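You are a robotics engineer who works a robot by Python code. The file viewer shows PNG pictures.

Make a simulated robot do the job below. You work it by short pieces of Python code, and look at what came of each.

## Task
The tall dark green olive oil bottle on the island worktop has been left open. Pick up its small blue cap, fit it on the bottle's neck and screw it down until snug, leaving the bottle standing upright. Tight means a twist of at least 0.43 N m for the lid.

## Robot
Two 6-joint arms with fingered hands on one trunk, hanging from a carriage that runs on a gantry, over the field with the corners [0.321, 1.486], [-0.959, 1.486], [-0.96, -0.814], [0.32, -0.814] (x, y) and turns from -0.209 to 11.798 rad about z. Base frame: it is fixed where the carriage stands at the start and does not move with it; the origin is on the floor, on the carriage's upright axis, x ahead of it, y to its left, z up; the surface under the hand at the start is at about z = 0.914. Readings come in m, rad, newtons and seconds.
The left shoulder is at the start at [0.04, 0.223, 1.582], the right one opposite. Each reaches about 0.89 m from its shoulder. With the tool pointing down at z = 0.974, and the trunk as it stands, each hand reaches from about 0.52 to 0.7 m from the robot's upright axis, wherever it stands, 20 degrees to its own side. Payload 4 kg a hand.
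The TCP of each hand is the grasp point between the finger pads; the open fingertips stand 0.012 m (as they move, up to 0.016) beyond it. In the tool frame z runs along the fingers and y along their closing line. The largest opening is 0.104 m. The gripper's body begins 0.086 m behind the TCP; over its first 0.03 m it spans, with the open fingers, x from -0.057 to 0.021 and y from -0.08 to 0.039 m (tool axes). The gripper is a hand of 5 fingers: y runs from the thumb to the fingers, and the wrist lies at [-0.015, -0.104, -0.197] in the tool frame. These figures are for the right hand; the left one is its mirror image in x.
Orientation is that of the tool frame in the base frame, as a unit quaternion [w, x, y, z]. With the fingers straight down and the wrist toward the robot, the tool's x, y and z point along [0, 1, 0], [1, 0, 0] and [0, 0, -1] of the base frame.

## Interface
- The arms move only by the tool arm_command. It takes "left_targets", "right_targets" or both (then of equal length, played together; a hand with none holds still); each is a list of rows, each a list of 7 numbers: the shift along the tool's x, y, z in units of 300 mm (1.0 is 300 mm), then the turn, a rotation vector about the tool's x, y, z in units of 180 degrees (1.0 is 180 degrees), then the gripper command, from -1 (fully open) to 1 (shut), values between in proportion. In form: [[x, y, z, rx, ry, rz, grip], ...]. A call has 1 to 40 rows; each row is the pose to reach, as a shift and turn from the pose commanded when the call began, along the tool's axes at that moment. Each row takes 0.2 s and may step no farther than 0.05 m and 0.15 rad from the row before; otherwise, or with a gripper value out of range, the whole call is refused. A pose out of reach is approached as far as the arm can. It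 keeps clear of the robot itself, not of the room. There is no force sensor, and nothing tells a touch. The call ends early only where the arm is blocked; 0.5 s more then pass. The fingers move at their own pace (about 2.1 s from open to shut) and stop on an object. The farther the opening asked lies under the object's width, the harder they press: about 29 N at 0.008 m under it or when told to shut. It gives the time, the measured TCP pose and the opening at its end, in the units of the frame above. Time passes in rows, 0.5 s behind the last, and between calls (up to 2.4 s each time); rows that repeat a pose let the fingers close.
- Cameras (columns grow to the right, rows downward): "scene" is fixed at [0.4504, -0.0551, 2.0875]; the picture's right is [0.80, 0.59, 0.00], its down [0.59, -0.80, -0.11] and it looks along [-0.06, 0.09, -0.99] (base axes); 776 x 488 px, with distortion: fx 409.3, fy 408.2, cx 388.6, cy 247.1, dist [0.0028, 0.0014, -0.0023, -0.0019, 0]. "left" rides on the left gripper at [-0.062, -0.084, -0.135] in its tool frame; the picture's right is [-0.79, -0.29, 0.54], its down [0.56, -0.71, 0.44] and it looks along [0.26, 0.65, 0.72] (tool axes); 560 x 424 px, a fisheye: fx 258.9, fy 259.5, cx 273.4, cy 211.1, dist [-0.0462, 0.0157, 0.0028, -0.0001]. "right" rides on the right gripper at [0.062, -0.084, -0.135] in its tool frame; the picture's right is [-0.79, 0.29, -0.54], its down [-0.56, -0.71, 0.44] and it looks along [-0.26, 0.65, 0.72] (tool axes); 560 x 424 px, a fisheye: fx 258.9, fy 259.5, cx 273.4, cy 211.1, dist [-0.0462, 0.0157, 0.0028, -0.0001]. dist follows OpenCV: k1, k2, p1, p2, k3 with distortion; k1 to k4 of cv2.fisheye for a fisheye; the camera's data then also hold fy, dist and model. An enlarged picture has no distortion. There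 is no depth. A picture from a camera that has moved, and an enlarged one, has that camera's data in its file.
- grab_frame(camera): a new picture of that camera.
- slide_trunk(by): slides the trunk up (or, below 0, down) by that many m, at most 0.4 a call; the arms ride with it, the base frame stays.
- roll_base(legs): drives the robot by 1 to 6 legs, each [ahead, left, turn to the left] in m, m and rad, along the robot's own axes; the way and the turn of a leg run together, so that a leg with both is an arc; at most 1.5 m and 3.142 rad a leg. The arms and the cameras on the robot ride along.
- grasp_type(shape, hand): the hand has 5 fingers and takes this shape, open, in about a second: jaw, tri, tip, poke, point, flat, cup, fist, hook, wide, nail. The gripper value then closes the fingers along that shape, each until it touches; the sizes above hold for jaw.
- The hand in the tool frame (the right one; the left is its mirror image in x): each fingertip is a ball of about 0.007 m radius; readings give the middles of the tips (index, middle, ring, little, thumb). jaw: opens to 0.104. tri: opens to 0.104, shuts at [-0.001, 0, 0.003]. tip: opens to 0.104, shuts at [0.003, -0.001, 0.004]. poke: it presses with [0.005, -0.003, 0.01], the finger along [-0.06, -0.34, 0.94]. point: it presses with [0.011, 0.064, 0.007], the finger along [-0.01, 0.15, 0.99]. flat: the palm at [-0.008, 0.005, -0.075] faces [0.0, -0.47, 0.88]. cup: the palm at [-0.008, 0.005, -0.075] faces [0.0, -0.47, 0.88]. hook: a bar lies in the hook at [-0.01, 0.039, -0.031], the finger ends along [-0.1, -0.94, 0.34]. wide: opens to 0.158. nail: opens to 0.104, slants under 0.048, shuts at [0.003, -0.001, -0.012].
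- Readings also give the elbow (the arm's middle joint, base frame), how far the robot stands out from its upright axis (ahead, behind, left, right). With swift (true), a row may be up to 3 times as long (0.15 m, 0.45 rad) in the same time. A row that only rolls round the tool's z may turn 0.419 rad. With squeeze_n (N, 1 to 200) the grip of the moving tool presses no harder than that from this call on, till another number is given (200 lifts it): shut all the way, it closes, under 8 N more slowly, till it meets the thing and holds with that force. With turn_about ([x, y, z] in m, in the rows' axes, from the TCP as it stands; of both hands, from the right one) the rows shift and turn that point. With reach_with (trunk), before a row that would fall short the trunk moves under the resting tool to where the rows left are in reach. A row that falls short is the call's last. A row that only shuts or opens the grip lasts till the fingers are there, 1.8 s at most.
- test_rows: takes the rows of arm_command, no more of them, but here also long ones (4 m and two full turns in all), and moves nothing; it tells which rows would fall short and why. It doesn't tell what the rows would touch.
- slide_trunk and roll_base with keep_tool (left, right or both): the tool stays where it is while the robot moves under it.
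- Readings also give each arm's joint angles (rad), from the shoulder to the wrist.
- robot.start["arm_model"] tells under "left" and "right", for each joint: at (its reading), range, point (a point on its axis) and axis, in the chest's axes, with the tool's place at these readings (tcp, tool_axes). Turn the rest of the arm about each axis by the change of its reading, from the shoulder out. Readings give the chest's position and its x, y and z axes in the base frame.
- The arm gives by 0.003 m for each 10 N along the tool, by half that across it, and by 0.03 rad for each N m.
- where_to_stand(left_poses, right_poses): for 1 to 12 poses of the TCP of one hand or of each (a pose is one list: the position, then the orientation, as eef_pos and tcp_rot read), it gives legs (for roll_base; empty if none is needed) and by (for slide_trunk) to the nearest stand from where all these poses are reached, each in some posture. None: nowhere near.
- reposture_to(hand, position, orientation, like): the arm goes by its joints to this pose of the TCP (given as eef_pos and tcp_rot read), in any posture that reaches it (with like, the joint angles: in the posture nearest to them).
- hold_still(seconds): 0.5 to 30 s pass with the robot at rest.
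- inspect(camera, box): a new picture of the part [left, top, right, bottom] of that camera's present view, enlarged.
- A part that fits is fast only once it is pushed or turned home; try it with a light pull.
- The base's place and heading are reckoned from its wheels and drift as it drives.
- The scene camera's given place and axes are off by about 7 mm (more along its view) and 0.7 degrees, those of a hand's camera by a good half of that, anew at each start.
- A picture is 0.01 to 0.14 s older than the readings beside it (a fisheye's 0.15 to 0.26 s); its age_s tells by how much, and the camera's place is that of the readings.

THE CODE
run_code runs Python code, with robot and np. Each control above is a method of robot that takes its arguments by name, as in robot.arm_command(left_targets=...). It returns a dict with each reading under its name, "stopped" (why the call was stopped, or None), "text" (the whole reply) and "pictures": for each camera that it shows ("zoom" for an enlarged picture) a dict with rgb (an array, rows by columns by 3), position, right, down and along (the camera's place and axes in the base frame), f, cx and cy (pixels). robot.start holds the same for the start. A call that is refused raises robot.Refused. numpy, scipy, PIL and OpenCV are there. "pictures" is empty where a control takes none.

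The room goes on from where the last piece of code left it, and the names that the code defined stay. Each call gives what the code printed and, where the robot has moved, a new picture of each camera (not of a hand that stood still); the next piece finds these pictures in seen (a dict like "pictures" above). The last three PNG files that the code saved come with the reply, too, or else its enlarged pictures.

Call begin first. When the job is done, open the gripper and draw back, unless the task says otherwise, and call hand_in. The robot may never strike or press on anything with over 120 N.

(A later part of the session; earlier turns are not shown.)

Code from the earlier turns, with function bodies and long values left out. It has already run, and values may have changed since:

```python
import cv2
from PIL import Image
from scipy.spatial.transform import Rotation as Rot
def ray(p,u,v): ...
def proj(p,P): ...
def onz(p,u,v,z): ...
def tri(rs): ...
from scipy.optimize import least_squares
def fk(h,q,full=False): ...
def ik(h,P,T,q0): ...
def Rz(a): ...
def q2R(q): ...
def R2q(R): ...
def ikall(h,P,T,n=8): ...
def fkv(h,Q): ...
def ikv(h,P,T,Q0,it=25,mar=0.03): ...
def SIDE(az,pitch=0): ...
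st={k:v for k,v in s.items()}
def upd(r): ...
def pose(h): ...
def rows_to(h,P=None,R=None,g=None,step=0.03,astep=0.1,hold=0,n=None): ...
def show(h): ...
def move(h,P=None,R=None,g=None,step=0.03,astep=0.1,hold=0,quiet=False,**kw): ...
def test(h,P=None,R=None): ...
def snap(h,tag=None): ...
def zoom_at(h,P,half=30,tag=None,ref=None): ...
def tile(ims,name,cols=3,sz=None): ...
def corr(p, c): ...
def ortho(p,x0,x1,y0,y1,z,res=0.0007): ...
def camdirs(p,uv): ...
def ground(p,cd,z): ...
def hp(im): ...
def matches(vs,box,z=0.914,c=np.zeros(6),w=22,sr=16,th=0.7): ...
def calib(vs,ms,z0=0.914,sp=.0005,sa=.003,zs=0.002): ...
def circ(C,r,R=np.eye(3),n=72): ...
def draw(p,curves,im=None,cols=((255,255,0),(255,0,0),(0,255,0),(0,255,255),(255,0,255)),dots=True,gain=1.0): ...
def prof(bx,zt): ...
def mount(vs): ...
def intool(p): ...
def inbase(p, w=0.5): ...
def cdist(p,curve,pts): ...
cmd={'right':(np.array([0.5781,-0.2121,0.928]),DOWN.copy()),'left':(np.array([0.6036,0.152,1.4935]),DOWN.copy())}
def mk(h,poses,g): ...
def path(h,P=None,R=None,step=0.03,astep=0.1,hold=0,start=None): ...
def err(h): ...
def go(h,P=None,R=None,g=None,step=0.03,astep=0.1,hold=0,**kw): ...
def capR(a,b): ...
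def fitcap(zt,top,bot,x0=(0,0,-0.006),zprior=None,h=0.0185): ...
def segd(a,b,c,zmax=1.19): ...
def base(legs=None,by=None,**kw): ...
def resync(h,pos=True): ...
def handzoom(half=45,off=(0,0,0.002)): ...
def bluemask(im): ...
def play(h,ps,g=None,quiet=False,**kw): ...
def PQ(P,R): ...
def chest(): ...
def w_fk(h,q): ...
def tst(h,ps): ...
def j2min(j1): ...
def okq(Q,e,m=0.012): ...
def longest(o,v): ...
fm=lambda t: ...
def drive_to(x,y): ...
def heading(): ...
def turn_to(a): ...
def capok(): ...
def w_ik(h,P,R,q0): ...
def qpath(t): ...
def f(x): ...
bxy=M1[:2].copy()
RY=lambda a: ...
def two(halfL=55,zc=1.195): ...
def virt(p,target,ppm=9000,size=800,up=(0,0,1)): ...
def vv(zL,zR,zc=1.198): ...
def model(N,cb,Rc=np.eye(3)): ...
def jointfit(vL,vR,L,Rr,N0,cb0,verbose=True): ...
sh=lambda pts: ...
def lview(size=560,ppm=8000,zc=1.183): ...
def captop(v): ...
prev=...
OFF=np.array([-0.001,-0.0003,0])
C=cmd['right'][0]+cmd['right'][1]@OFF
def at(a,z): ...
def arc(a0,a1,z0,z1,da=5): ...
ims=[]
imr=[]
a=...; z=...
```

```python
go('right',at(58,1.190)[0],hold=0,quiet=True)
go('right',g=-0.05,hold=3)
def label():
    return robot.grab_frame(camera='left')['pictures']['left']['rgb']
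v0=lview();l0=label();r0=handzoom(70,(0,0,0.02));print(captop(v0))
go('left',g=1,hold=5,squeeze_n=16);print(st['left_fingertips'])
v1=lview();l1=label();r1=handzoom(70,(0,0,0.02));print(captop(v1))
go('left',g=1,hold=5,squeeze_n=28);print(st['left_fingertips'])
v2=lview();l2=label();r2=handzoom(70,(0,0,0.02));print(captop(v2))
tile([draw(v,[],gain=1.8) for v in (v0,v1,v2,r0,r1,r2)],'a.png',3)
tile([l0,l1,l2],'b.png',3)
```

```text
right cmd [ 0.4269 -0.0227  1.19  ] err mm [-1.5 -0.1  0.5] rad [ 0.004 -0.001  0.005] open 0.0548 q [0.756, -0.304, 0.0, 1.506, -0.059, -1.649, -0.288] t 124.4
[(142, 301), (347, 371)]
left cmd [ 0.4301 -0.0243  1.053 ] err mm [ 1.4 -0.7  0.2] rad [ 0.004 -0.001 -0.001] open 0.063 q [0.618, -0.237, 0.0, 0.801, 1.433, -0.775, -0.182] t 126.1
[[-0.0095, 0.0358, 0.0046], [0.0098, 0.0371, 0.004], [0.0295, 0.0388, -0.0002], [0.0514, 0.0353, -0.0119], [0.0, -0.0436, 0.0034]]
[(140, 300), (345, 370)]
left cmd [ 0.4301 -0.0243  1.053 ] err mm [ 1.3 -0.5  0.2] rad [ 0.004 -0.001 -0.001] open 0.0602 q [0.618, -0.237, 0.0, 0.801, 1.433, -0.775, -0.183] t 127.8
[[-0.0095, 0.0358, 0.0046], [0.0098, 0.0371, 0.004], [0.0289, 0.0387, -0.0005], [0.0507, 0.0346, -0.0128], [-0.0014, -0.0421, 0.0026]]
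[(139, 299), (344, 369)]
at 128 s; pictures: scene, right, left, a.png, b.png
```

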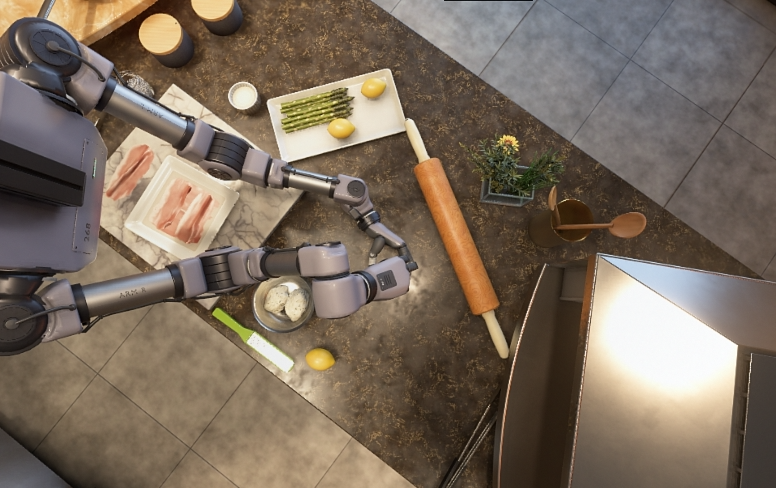

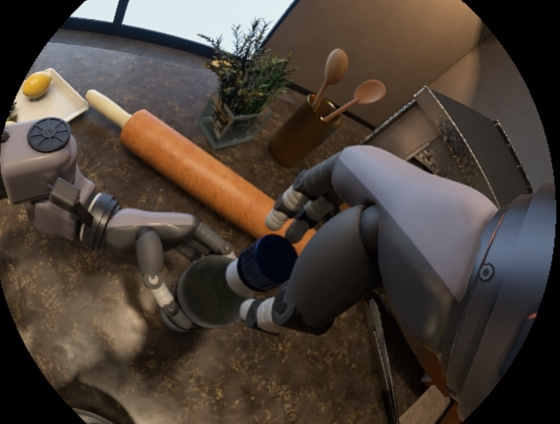

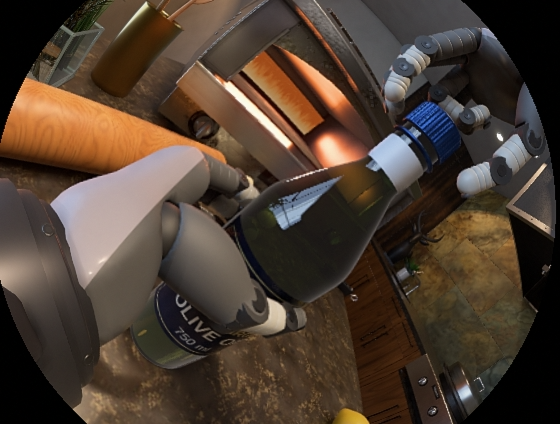

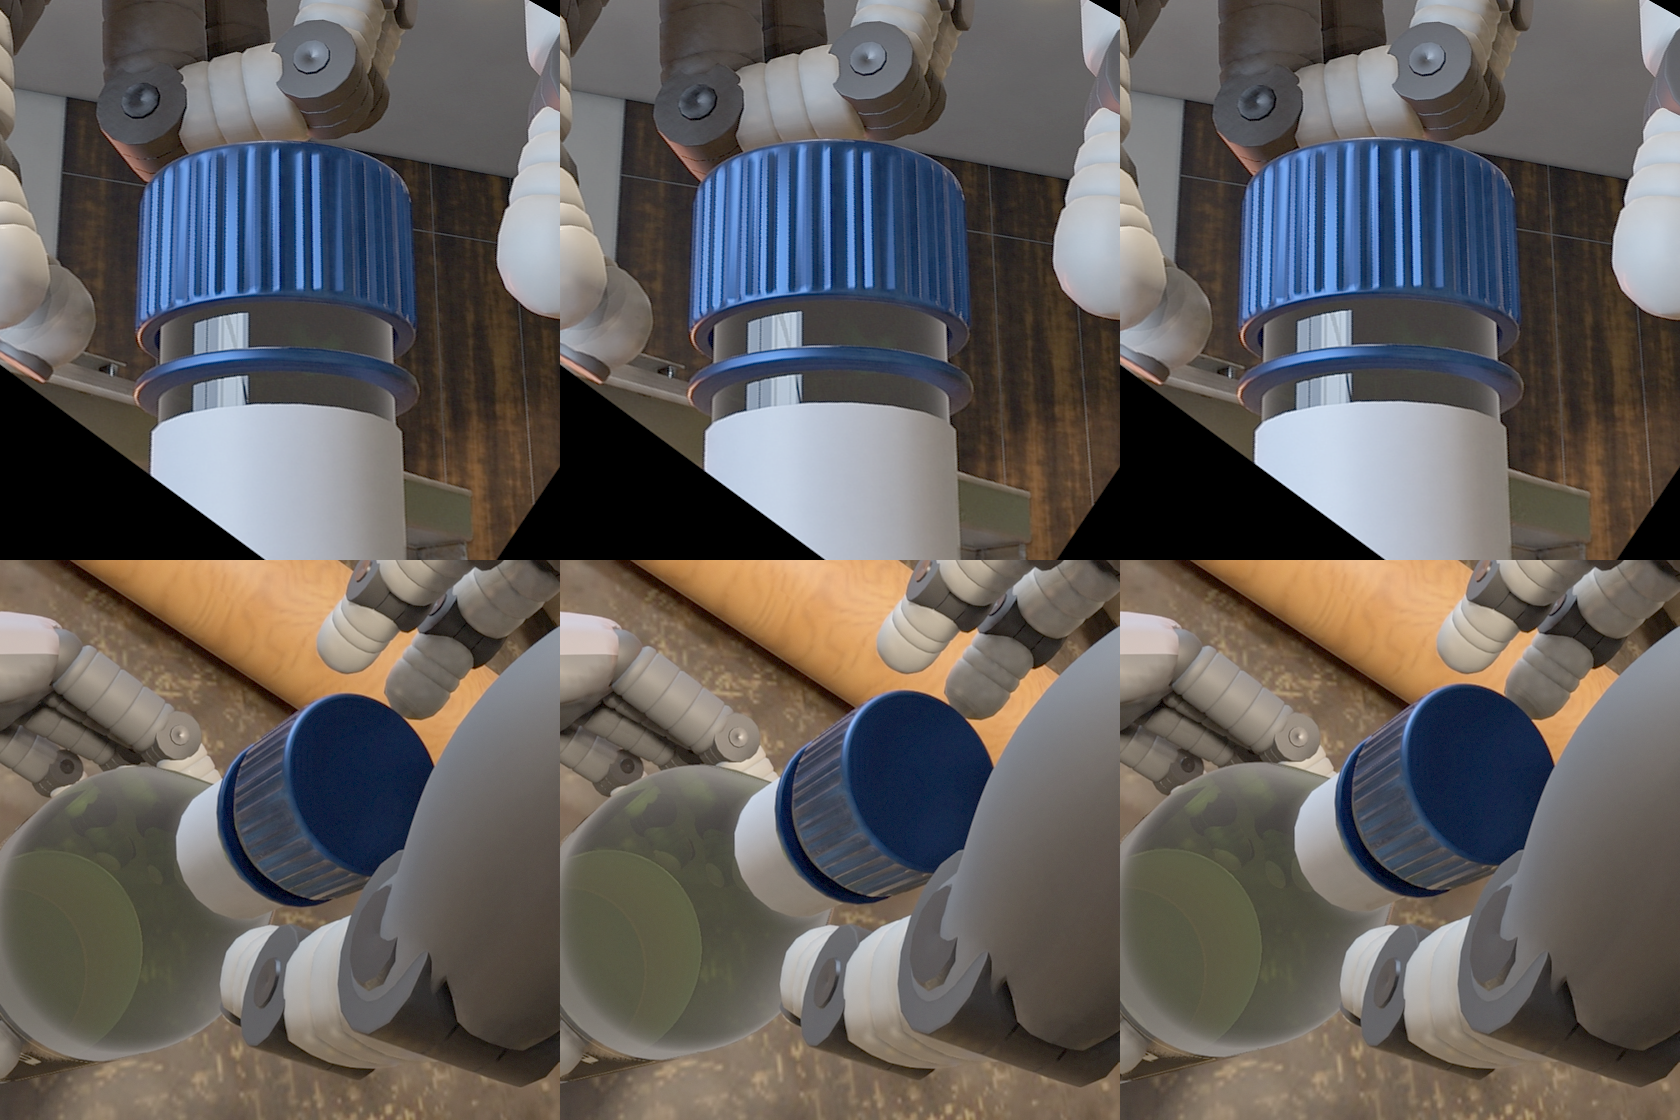

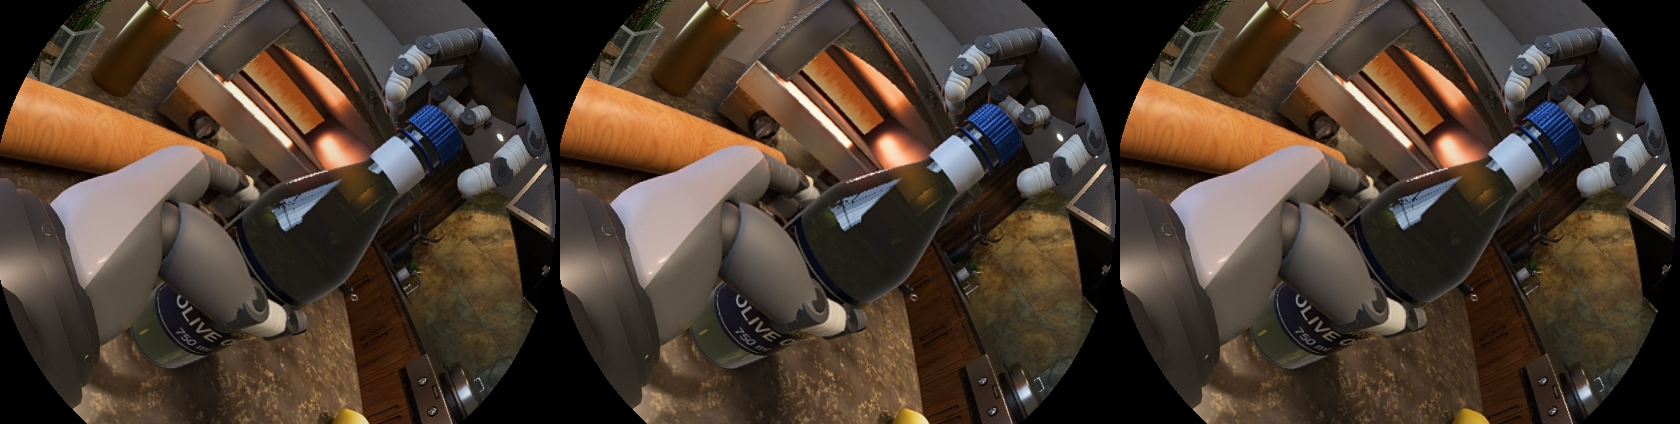

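```python
C=C+[0.0012,0.0018,0]
Z=1.1908;A0,A1=140,55
total=42
def back(z):
    a=np.degrees(np.arctan2(cmd['right'][1][1,1],cmd['right'][1][0,1]))
    ps=arc(a,A0,cmd['right'][0][2],z,8);play('right',ps+ps[-1:],g=-0.05,quiet=True)
back(Z)
h0=handzoom(45)
go('right',g=0.62,hold=5,squeeze_n=12);print(st['right_fingertips'])
ims=[draw(lview(),[],gain=1.8)];h1=handzoom(45);imr=[draw(h0,[],gain=1.8),draw(h1,[],gain=1.8)]
a=A0;z=Z
for a1 in (98,A1):
    ps=arc(a,a1,z,z-0.0006,5);play('right',ps+ps[-1:]);a=a1;z-=0.0006
    v=lview();ims.append(draw(v,[],gain=1.8));h_=handzoom(45);print(bluemask(h_['rgb']),captop(v),st['right_fingertips'],st['left_opening'],err('left'))
imr.append(draw(h_,[],gain=1.8))
total+=85
tile(ims+imr,'a.png',3)
```

```text
right cmd [ 0.428  -0.0222  1.1908] err mm [ 0.  -1.  -1.1] rad [ 0.007  0.003 -0.002] open 0.0282 q [1.199, -0.101, 0.0, 0.73, 0.661, -1.96, -1.485] t 133.2
[[0.007, 0.0205, 0.0047], [-0.0096, 0.0209, 0.0033], [-0.0273, -0.0039, -0.0658], [-0.0433, -0.0079, -0.0694], [0.0003, -0.021, 0.0028]]
right cmd [ 0.4278 -0.0215  1.1902] err mm [0.3 0.3 0.6] rad [0.004 0.    0.   ] open 0.0268 q [0.895, -0.141, 0.0, 1.325, 0.464, -1.817, -0.796] t 135.7
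([109, 114, 325, 285, 54152], [295.1, 252.6]) [(146, 305), (345, 346), (347, 371)] [[0.007, 0.0205, 0.0047], [-0.0106, 0.0197, 0.0046], [-0.0273, -0.0039, -0.0658], [-0.0432, -0.0074, -0.0707], [0.0011, -0.0226, 0.003]] 0.0596 (array([ 1.5794, -0.5611,  0.3   ]), array([ 0.0032,  0.0006, -0.0025]))
right cmd [ 0.4282 -0.0208  1.1896] err mm [-0.6  0.1  0.7] rad [ 0.005 -0.004  0.006] open 0.027 q [0.752, -0.316, 0.0, 1.499, -0.101, -1.63, -0.251] t 138.2
([83, 117, 355, 321, 69288], [266.9, 267.8]) [(148, 309), (346, 371)] [[0.0078, 0.0197, 0.0042], [-0.0106, 0.0197, 0.0046], [-0.0273, -0.0039, -0.0658], [-0.0432, -0.0074, -0.0707], [-0.0004, -0.0217, 0.0033]] 0.0599 (array([ 1.8794, -0.6611,  0.4   ]), array([ 0.0032,  0.0006, -0.0025]))
at 138 s; pictures: scene, right, a.png
```

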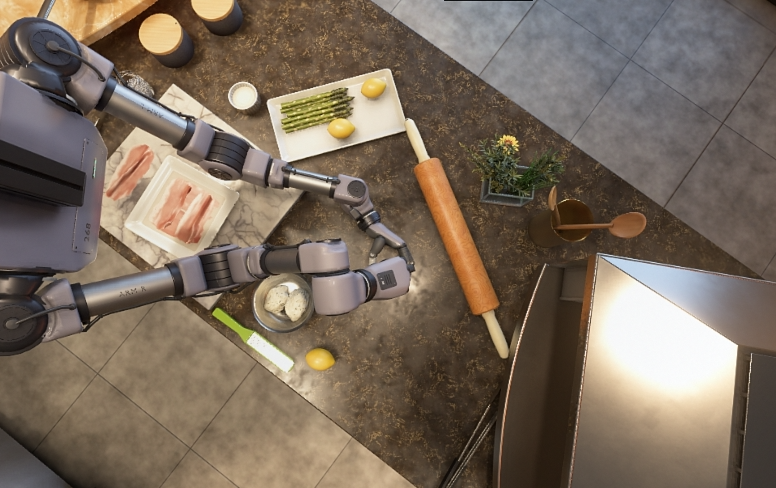

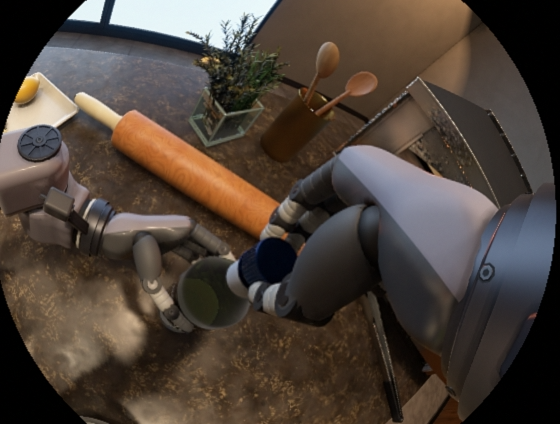

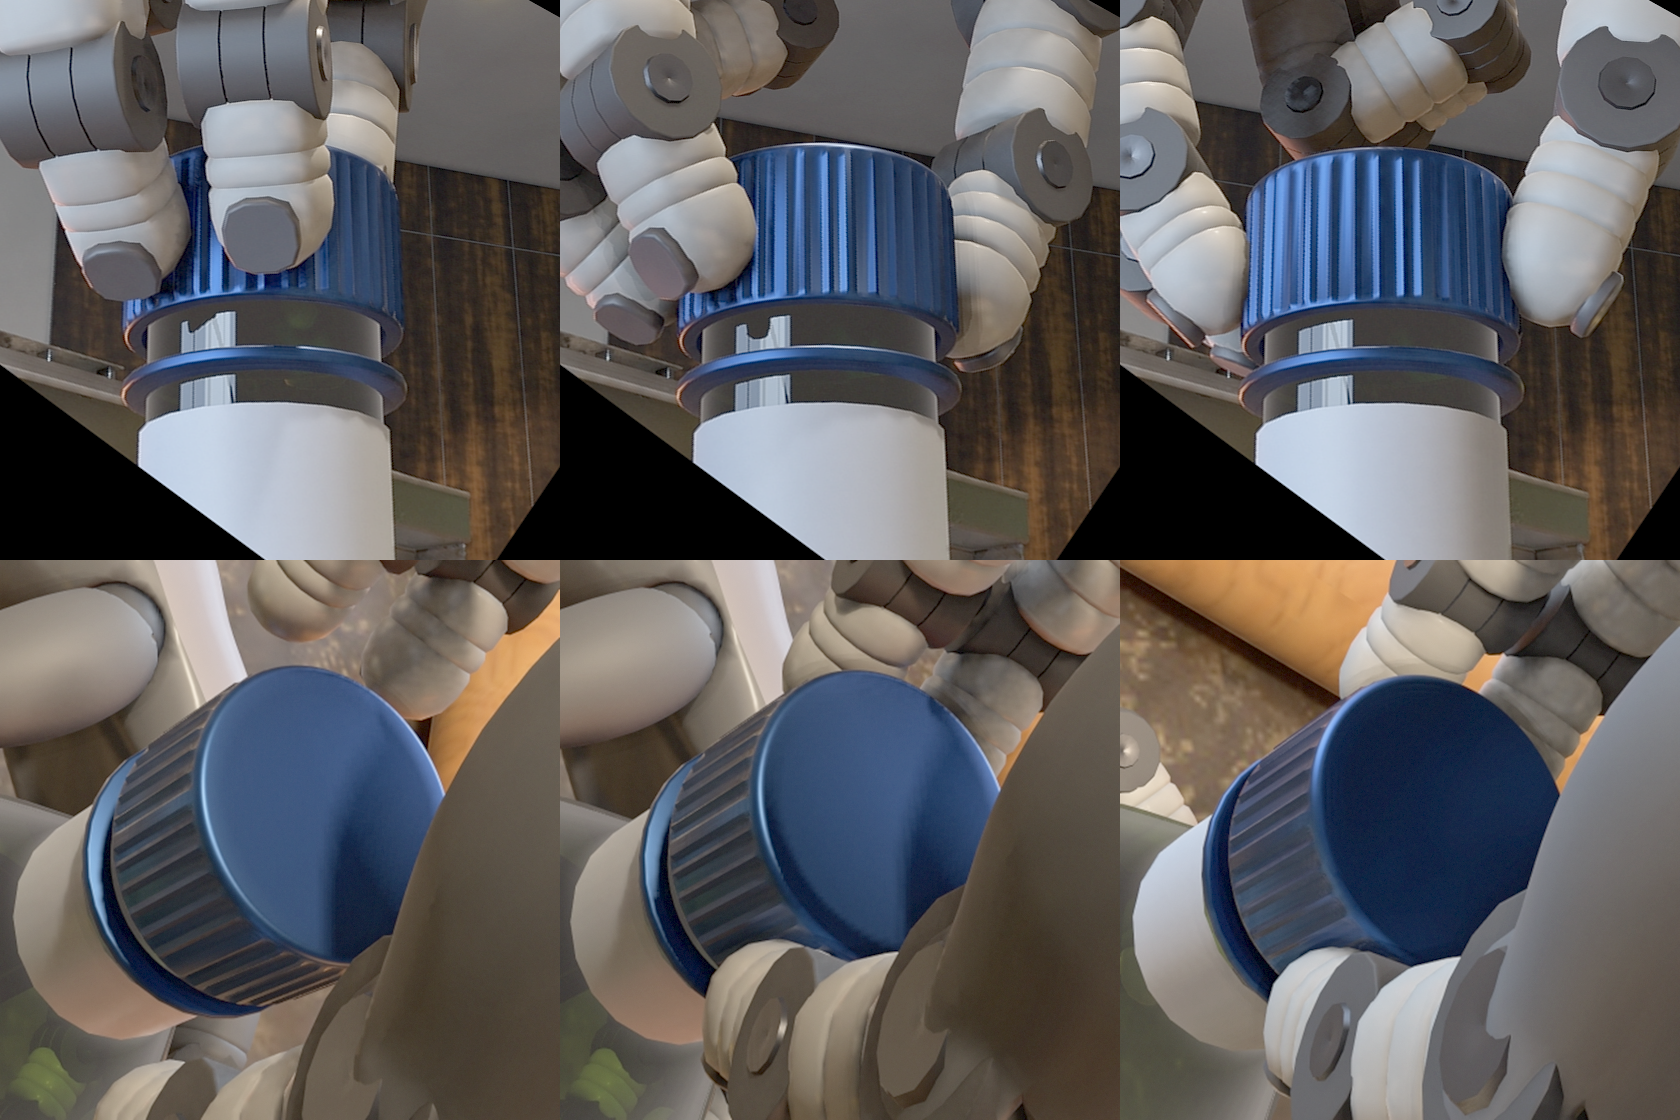

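```python
def gap(v):
    f=v['rgb'].astype(float)[:,255:285].mean(1);b=f[:,2]-f[:,0]
    b=np.convolve(b,[.25,.5,.25],'same')
    lo=int(np.argmin(np.convolve(b,np.ones(3)/3,'same')[305:346]))+305
    i=lo
    th1=(b[lo]+b[lo-25:lo].max())*0.35+b[lo]*0.3
    while b[i]<th1: i-=1
    up=i+(b[i]-th1)/(b[i]-b[i+1])
    th2=(b[lo]+b[lo:375].max())*0.35+b[lo]*0.3
    j=lo
    while b[j]<th2: j+=1
    dn=j-(b[j]-th2)/(b[j]-b[j-1])
    return round(up,1),round(dn,1),round(dn-up,1)
print(gap(v0),gap(v1),gap(v2),gap(v))
def stroke(sq,g=0.62,stops=(112,84,55),dz=0.0011):
    global Z,total
    go('right',g=-0.05,hold=2,quiet=True)
    v=lview();print('released',gap(v),captop(v))
    back(Z)
    go('right',g=g,hold=5,squeeze_n=sq,quiet=True)
    a=A0;z=Z;ims=[];imr=[]
    for a1 in stops:
        d=dz*(a-a1)/85
        ps=arc(a,a1,z,z-d,5);play('right',ps+ps[-1:],quiet=True);total+=a-a1;a=a1;z-=d
        v=lview();ims.append(draw(v,[],gain=1.8));imr.append(draw(handzoom(45),[],gain=1.8))
        print(total,gap(v),captop(v),'R err',err('right')[0].round(1),err('right')[1].round(3),st['right_opening'],'L',err('left')[1].round(3),np.array(st['right_fingertips'])[[0,1,4]].tolist())
    Z=z
    tile(ims+imr,'a.png',len(ims))
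Z=1.1897
stroke(12)
Image.fromarray(label()).save('b.png')
```

```text
(np.float64(297.1), np.float64(346.5), np.float64(49.4)) (np.float64(330.7), np.float64(344.8), np.float64(14.2)) (np.float64(331.2), np.float64(343.4), np.float64(12.2)) (np.float64(308.4), np.float64(345.5), np.float64(37.1))
released (np.float64(306.3), np.float64(343.9), np.float64(37.6)) [(146, 307), (345, 370)]
155 (np.float64(310.9), np.float64(344.0), np.float64(33.1)) [(151, 310), (344, 346), (347, 371)] R err [-0.2  0.4  0.3] [0.004 0.001 0.   ] 0.0289 L [ 0.008 -0.    -0.001] [[0.0067, 0.0208, 0.0034], [-0.0098, 0.0209, 0.0041], [-0.0003, -0.022, 0.0024]]
183 (np.float64(309.0), np.float64(343.9), np.float64(34.9)) [(154, 313), (344, 346), (347, 371)] R err [-1.   0.5  0.3] [ 0.006 -0.002 -0.003] 0.0285 L [ 0.006  0.002 -0.001] [[0.0067, 0.0208, 0.0034], [-0.0098, 0.0209, 0.0041], [-0.0003, -0.022, 0.0024]]
212 (np.float64(315.7), np.float64(345.3), np.float64(29.6)) [(155, 316), (346, 371)] R err [-1.1  0.   0.5] [ 0.008 -0.002  0.005] 0.0293 L [ 0.008 -0.    -0.001] [[0.0067, 0.0208, 0.0034], [-0.0098, 0.0209, 0.0041], [-0.0006, -0.0211, 0.0022]]
at 152 s; pictures: scene, a.png, b.png
```

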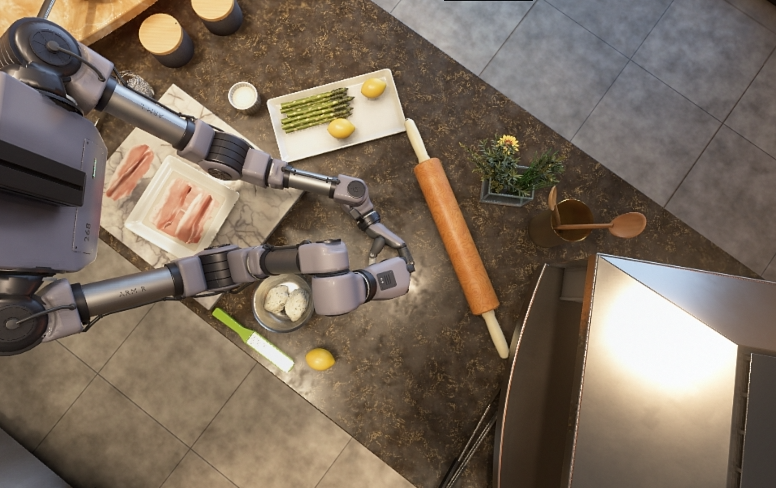

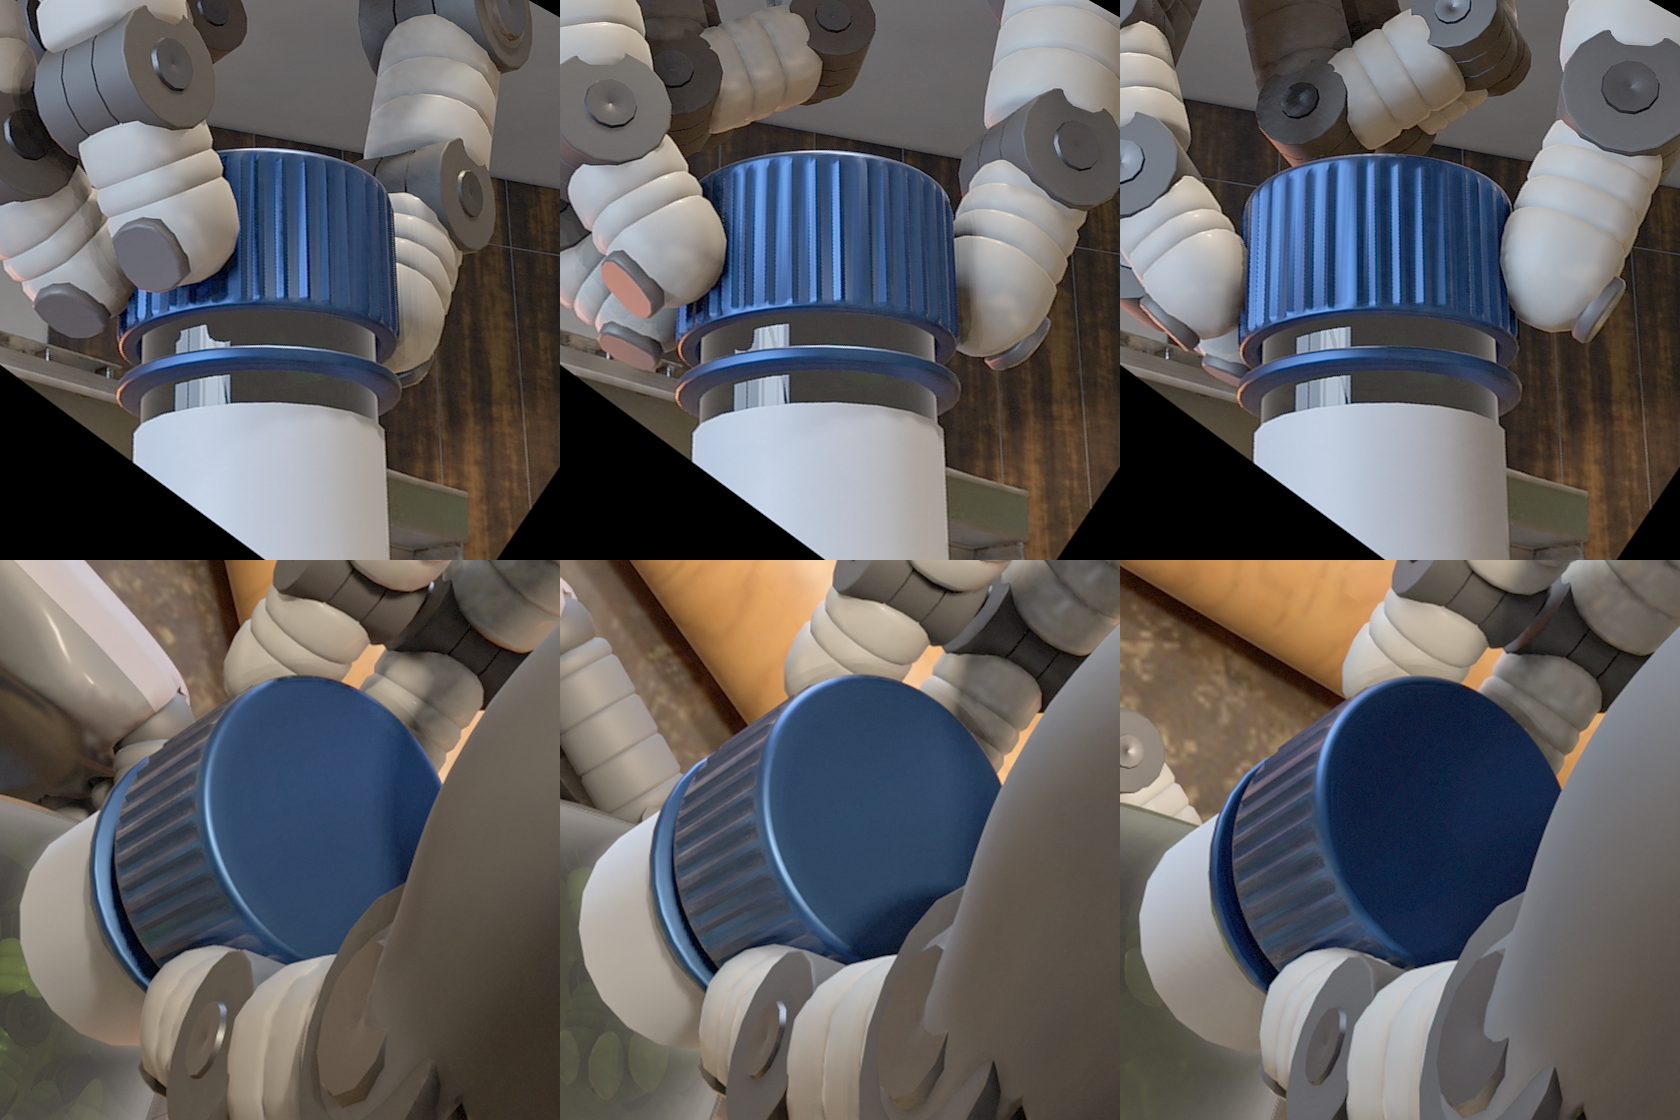

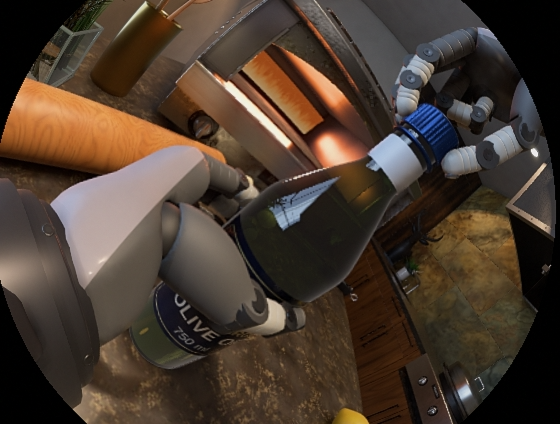

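```python
stroke(12,stops=(118,97,76,55))
Image.fromarray(label()).save('b.png')
```

```text
released (np.float64(309.9), np.float64(343.6), np.float64(33.6)) [(153, 314), (344, 369)]
234 (np.float64(315.4), np.float64(342.5), np.float64(27.1)) [(157, 317), (343, 344), (346, 369)] R err [-0.5  0.5 -0.2] [ 0.005 -0.005  0.004] 0.0276 L [ 0.006  0.001 -0.002] [[0.0066, 0.0192, 0.0038], [-0.0099, 0.0218, 0.004], [0.0007, -0.0223, 0.0031]]
255 (np.float64(316.7), np.float64(342.7), np.float64(26.0)) [(159, 319), (344, 345), (346, 370)] R err [-2.4 -0.3  0.3] [0.006 0.    0.002] 0.0272 L [ 0.006  0.002 -0.004] [[0.0066, 0.0192, 0.0038], [-0.0099, 0.0218, 0.004], [-0.0009, -0.022, 0.0026]]
276 (np.float64(315.9), np.float64(343.8), np.float64(27.9)) [(162, 321), (345, 346), (347, 371)] R err [-0.3 -0.6  0.3] [ 0.005 -0.005  0.004] 0.0262 L [ 0.008  0.003 -0.006] [[0.0066, 0.0192, 0.0038], [-0.0099, 0.0218, 0.004], [-0.0018, -0.0208, 0.0028]]
297 (np.float64(316.5), np.float64(342.2), np.float64(25.8)) [(156, 318), (343, 369)] R err [-1.5 -1.6  0.5] [ 0.004 -0.001  0.008] 0.0263 L [ 0.006 -0.003 -0.005] [[0.007, 0.0206, 0.004], [-0.0101, 0.0193, 0.004], [0.0007, -0.0211, 0.0026]]
at 166 s; pictures: scene, b.png
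```

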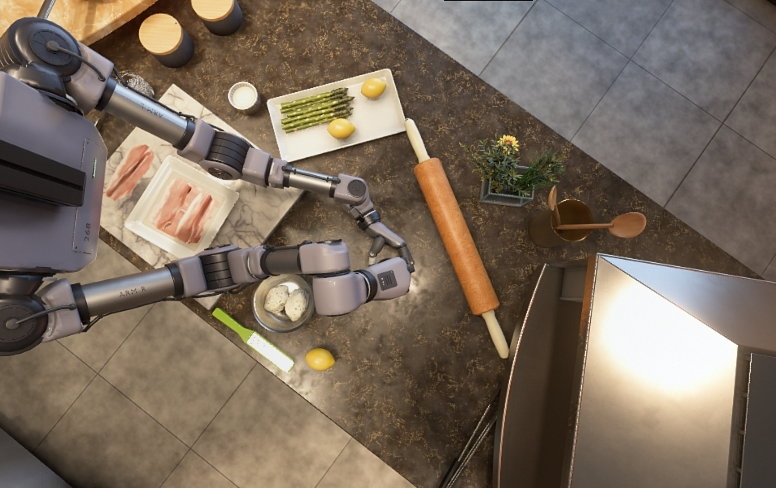

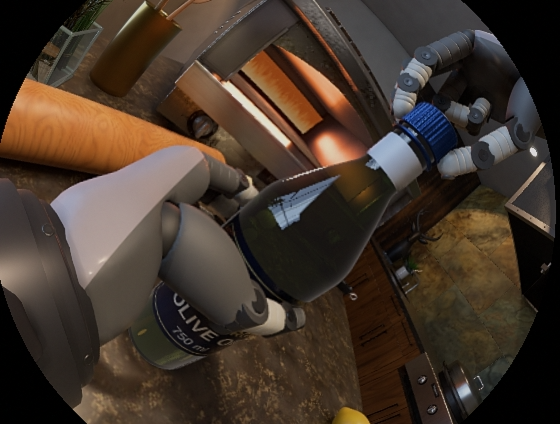

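View /workdir/runs/start0/a.png

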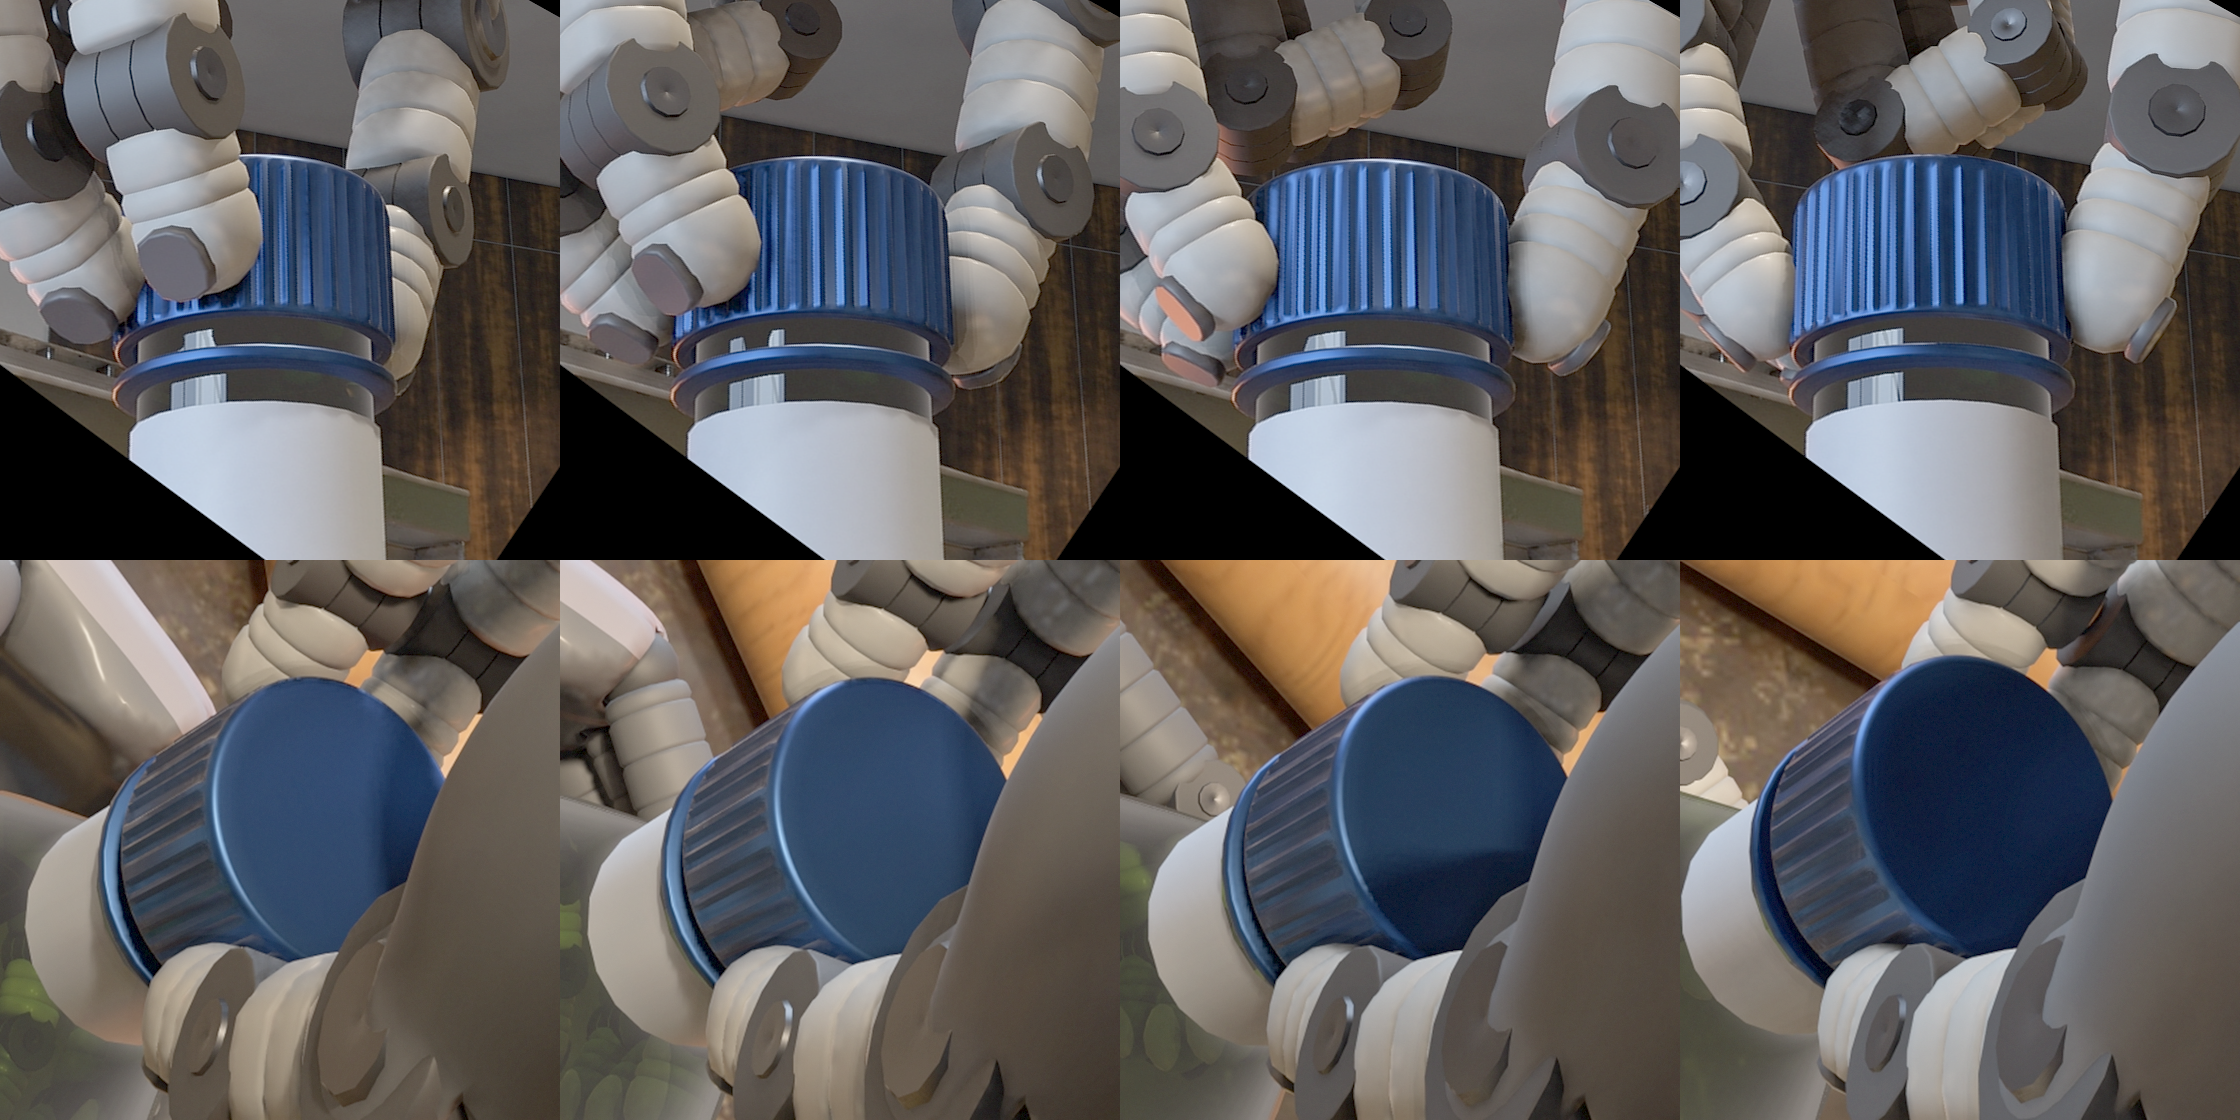

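```python
def grab(h):
    p=robot.grab_frame(camera=h)['pictures'][h];p['tcp'],p['R']=pose(h);p['hand']=h;return p
def track(a,b,mask):
    ga,gb=[cv2.cvtColor(x['rgb'],cv2.COLOR_RGB2GRAY) for x in (a,b)]
    gb=np.clip(gb.astype(float)*ga[mask>0].mean()/gb[mask>0].mean(),0,255).astype(np.uint8)
    p0=cv2.goodFeaturesToTrack(ga,500,0.005,6,mask=mask)
    p1,s_,e_=cv2.calcOpticalFlowPyrLK(ga,gb,p0,None,winSize=(21,21),maxLevel=3,criteria=(3,50,0.001))
    k=s_[:,0]==1;return p0[k,0],p1[k,0]
UU,VV=np.meshgrid(np.arange(560),np.arange(424));inside=np.hypot(UU-273,VV-211)<255
def rot_right(a,b):
    A=inbase(a);m=(inside&(UU<215)|inside&(VV>345)&(UU<345)|inside&(VV<135)&(UU<330)).astype(np.uint8)
    p0,p1=track(a,b,m);X=ground(A,camdirs(A,p0),0.9135)
    k=(X[:,0]>0.1)&(X[:,0]<0.8)&(X[:,1]>-0.42)&(X[:,1]<0.45)&(np.linalg.norm(X[:,:2]-bxy,axis=1)>0.1)&(camdirs(A,p0)@np.stack([A['right'],A['down'],A['along']])[:,2]<0)
    X=X[k];p1=p1[k]
    def f(x):
        R=Rot.from_rotvec(x[3:]).as_matrix();q=dict(A);q['position']=a['tcp']+x[:3]+R@(A['position']-a['tcp'])
        for kk in('right','down','along'): q[kk]=R@A[kk]
        return (proj(q,X)-p1).ravel()
    r=least_squares(f,np.zeros(6),loss='cauchy',f_scale=0.15,x_scale=1e-3)
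    return (r.x[:3]*1000).round(2),r.x[3:].round(4),len(X),np.median(np.abs(r.fun)).round(2)
def rot_left(a,b):
    A=inbase(a);m=(inside&(((UU>400)&(VV>225))|((UU>345)&(VV>300))|((VV<70)&(UU>200)&(UU<390)))).astype(np.uint8)
    p0,p1=track(a,b,m);M=np.stack([A['right'],A['down'],A['along']])
    d0=camdirs(A,p0)@M;d1=camdirs(A,p1)@M;d0/=np.linalg.norm(d0,axis=1)[:,None];d1/=np.linalg.norm(d1,axis=1)[:,None]
    r=least_squares(lambda x:(Rot.from_rotvec(x).apply(d1)-d0).ravel()*259,np.zeros(3),loss='cauchy',f_scale=0.15,x_scale=1e-3)
    return r.x.round(4),len(p0),np.median(np.abs(r.fun)).round(2)
def release(g=-0.05):
    aR,aL=grab('right'),grab('left');e0=err('right')[1],err('left')[1];q0=np.array(st['right_joint angles'])
    go('right',g=g,hold=4,quiet=True)
    bR,bL=grab('right'),grab('left')
    print('spring-back right',rot_right(aR,bR),'left',rot_left(aL,bL))
    print('  by readings',(err('right')[1]-e0[0]).round(4),(err('left')[1]-e0[1]).round(4),np.array(st['right_joint angles'])-q0)
release()
vrel=lview();print(captop(vrel))
hrel=handzoom(45)
tile([draw(vrel,[],gain=1.8),draw(hrel,[],gain=1.8)],'a.png',2)
```

```text
spring-back right (array([-0.16,  0.5 , -0.35]), array([-0.0008,  0.001 , -0.0039]), 319, np.float64(0.07)) left (array([0.0001, 0.0013, 0.007 ]), 260, np.float64(0.09))
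  by readings [ 0.0006  0.0019 -0.0044] [0.0001 0.003  0.0027] [-0.001 -0.002  0.     0.    -0.005  0.002  0.003]
[(156, 317), (342, 368)]
at 169 s; pictures: scene, right, a.png
```

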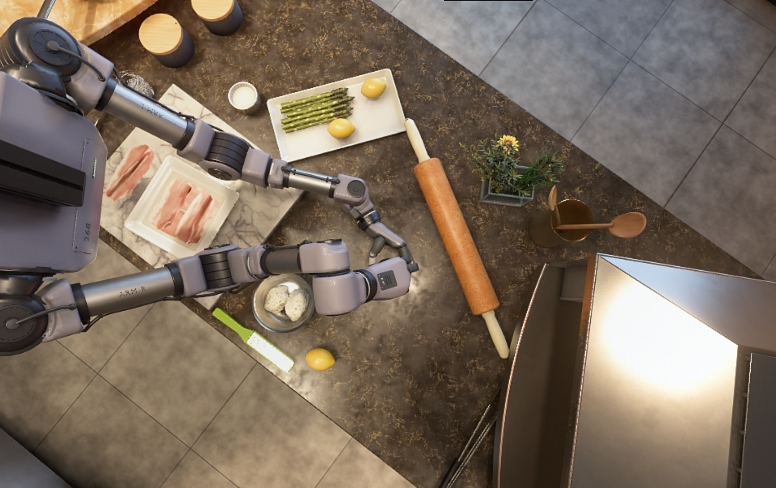

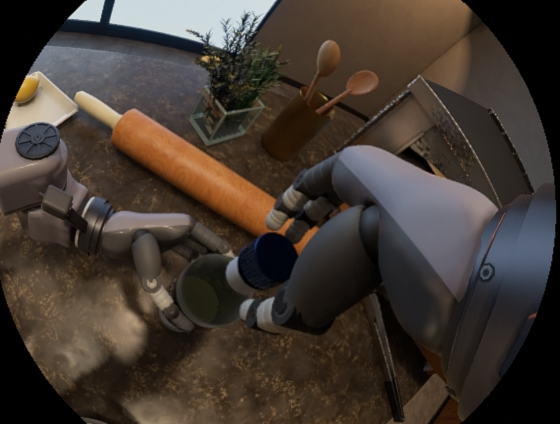

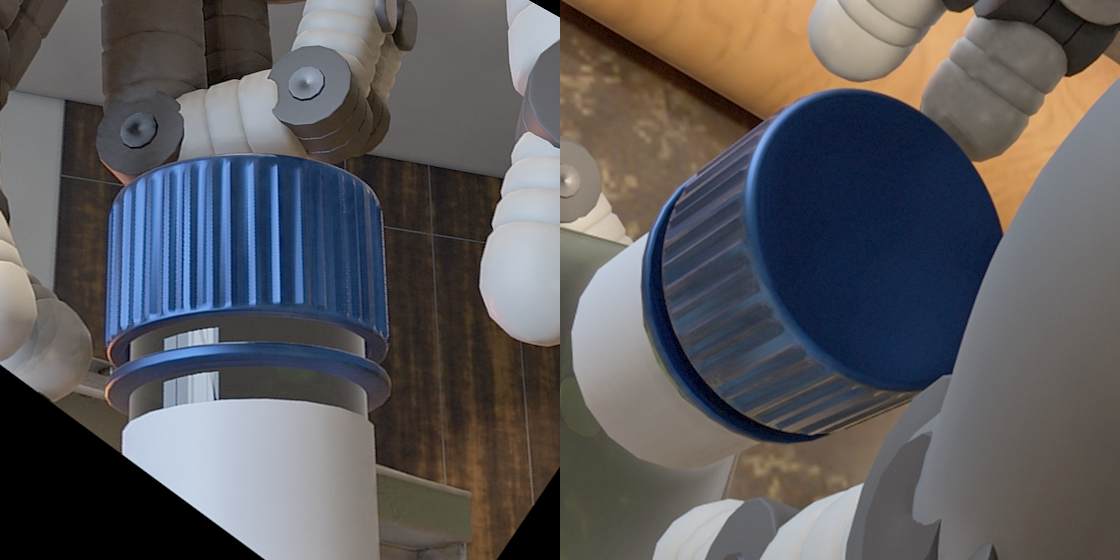

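```python
def autocap(h_,x0):
    # fit the cap's top disc in the tool frame from edge strength
    zt=intool(h_);g=cv2.GaussianBlur(h_['rgb'].astype(np.float32),(0,0),1.2)
    return zt
zt=intool(hrel)
top=[(290,88),(255,95),(218,122),(195,165),(187,215),(197,280),(228,337),(275,376),(335,391),(335,97),(385,130),(420,178),(441,232)]
bot=[(101,240),(103,285),(125,350),(165,402),(215,431),(250,437)]
xnow=fitcap(zt,top,bot,x0=(0,0,-0.008),zprior=0.0007,h=0.0188)
# the centred state of stroke 3 (picked from its picture)
top0=[(303,116),(265,123),(228,152),(205,195),(198,245),(208,305),(240,362),(340,122),(390,155),(425,200),(441,235)]
bot0=[(115,265),(116,310),(135,370)]
xref=fitcap(zt,top0,bot0,x0=(0,0,-0.0065),zprior=0.0007,h=0.0188)
print(cmd['right'][0],Z,C)
```

```text
cap in tool [ 0.0024 -0.0014 -0.0098 -0.0003  0.006 ] rms 2.07
cap in tool [-0.0014 -0.001  -0.0058 -0.039   0.0328] rms 0.5
[ 0.4282 -0.0208  1.1875] 1.1875 [ 0.4288 -0.0217  1.1891]
at 169 s; pictures: none, as the robot has not moved
```

```python
C=C+[-0.0005,0.002,0]
ps=arc(55,100,Z,1.189,8);play('right',ps+ps[-1:])
zL,zR=two(zc=1.185);vL,vR=vv(zL,zR,1.183)
tile([draw(v,[],gain=1.8) for v in (vL,vR)],'a.png',2)
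hh=handzoom(45);Image.fromarray(draw(hh,[],gain=1.8)).save('c.png')
```

```text
right cmd [ 0.4273 -0.0195  1.189 ] err mm [-0.8  0.4  0.2] rad [0.01  0.003 0.002] open 0.0544 q [0.902, -0.14, 0.0, 1.306, 0.482, -1.82, -0.824] t 170.7
at 171 s; pictures: scene, right, a.png, c.png
```

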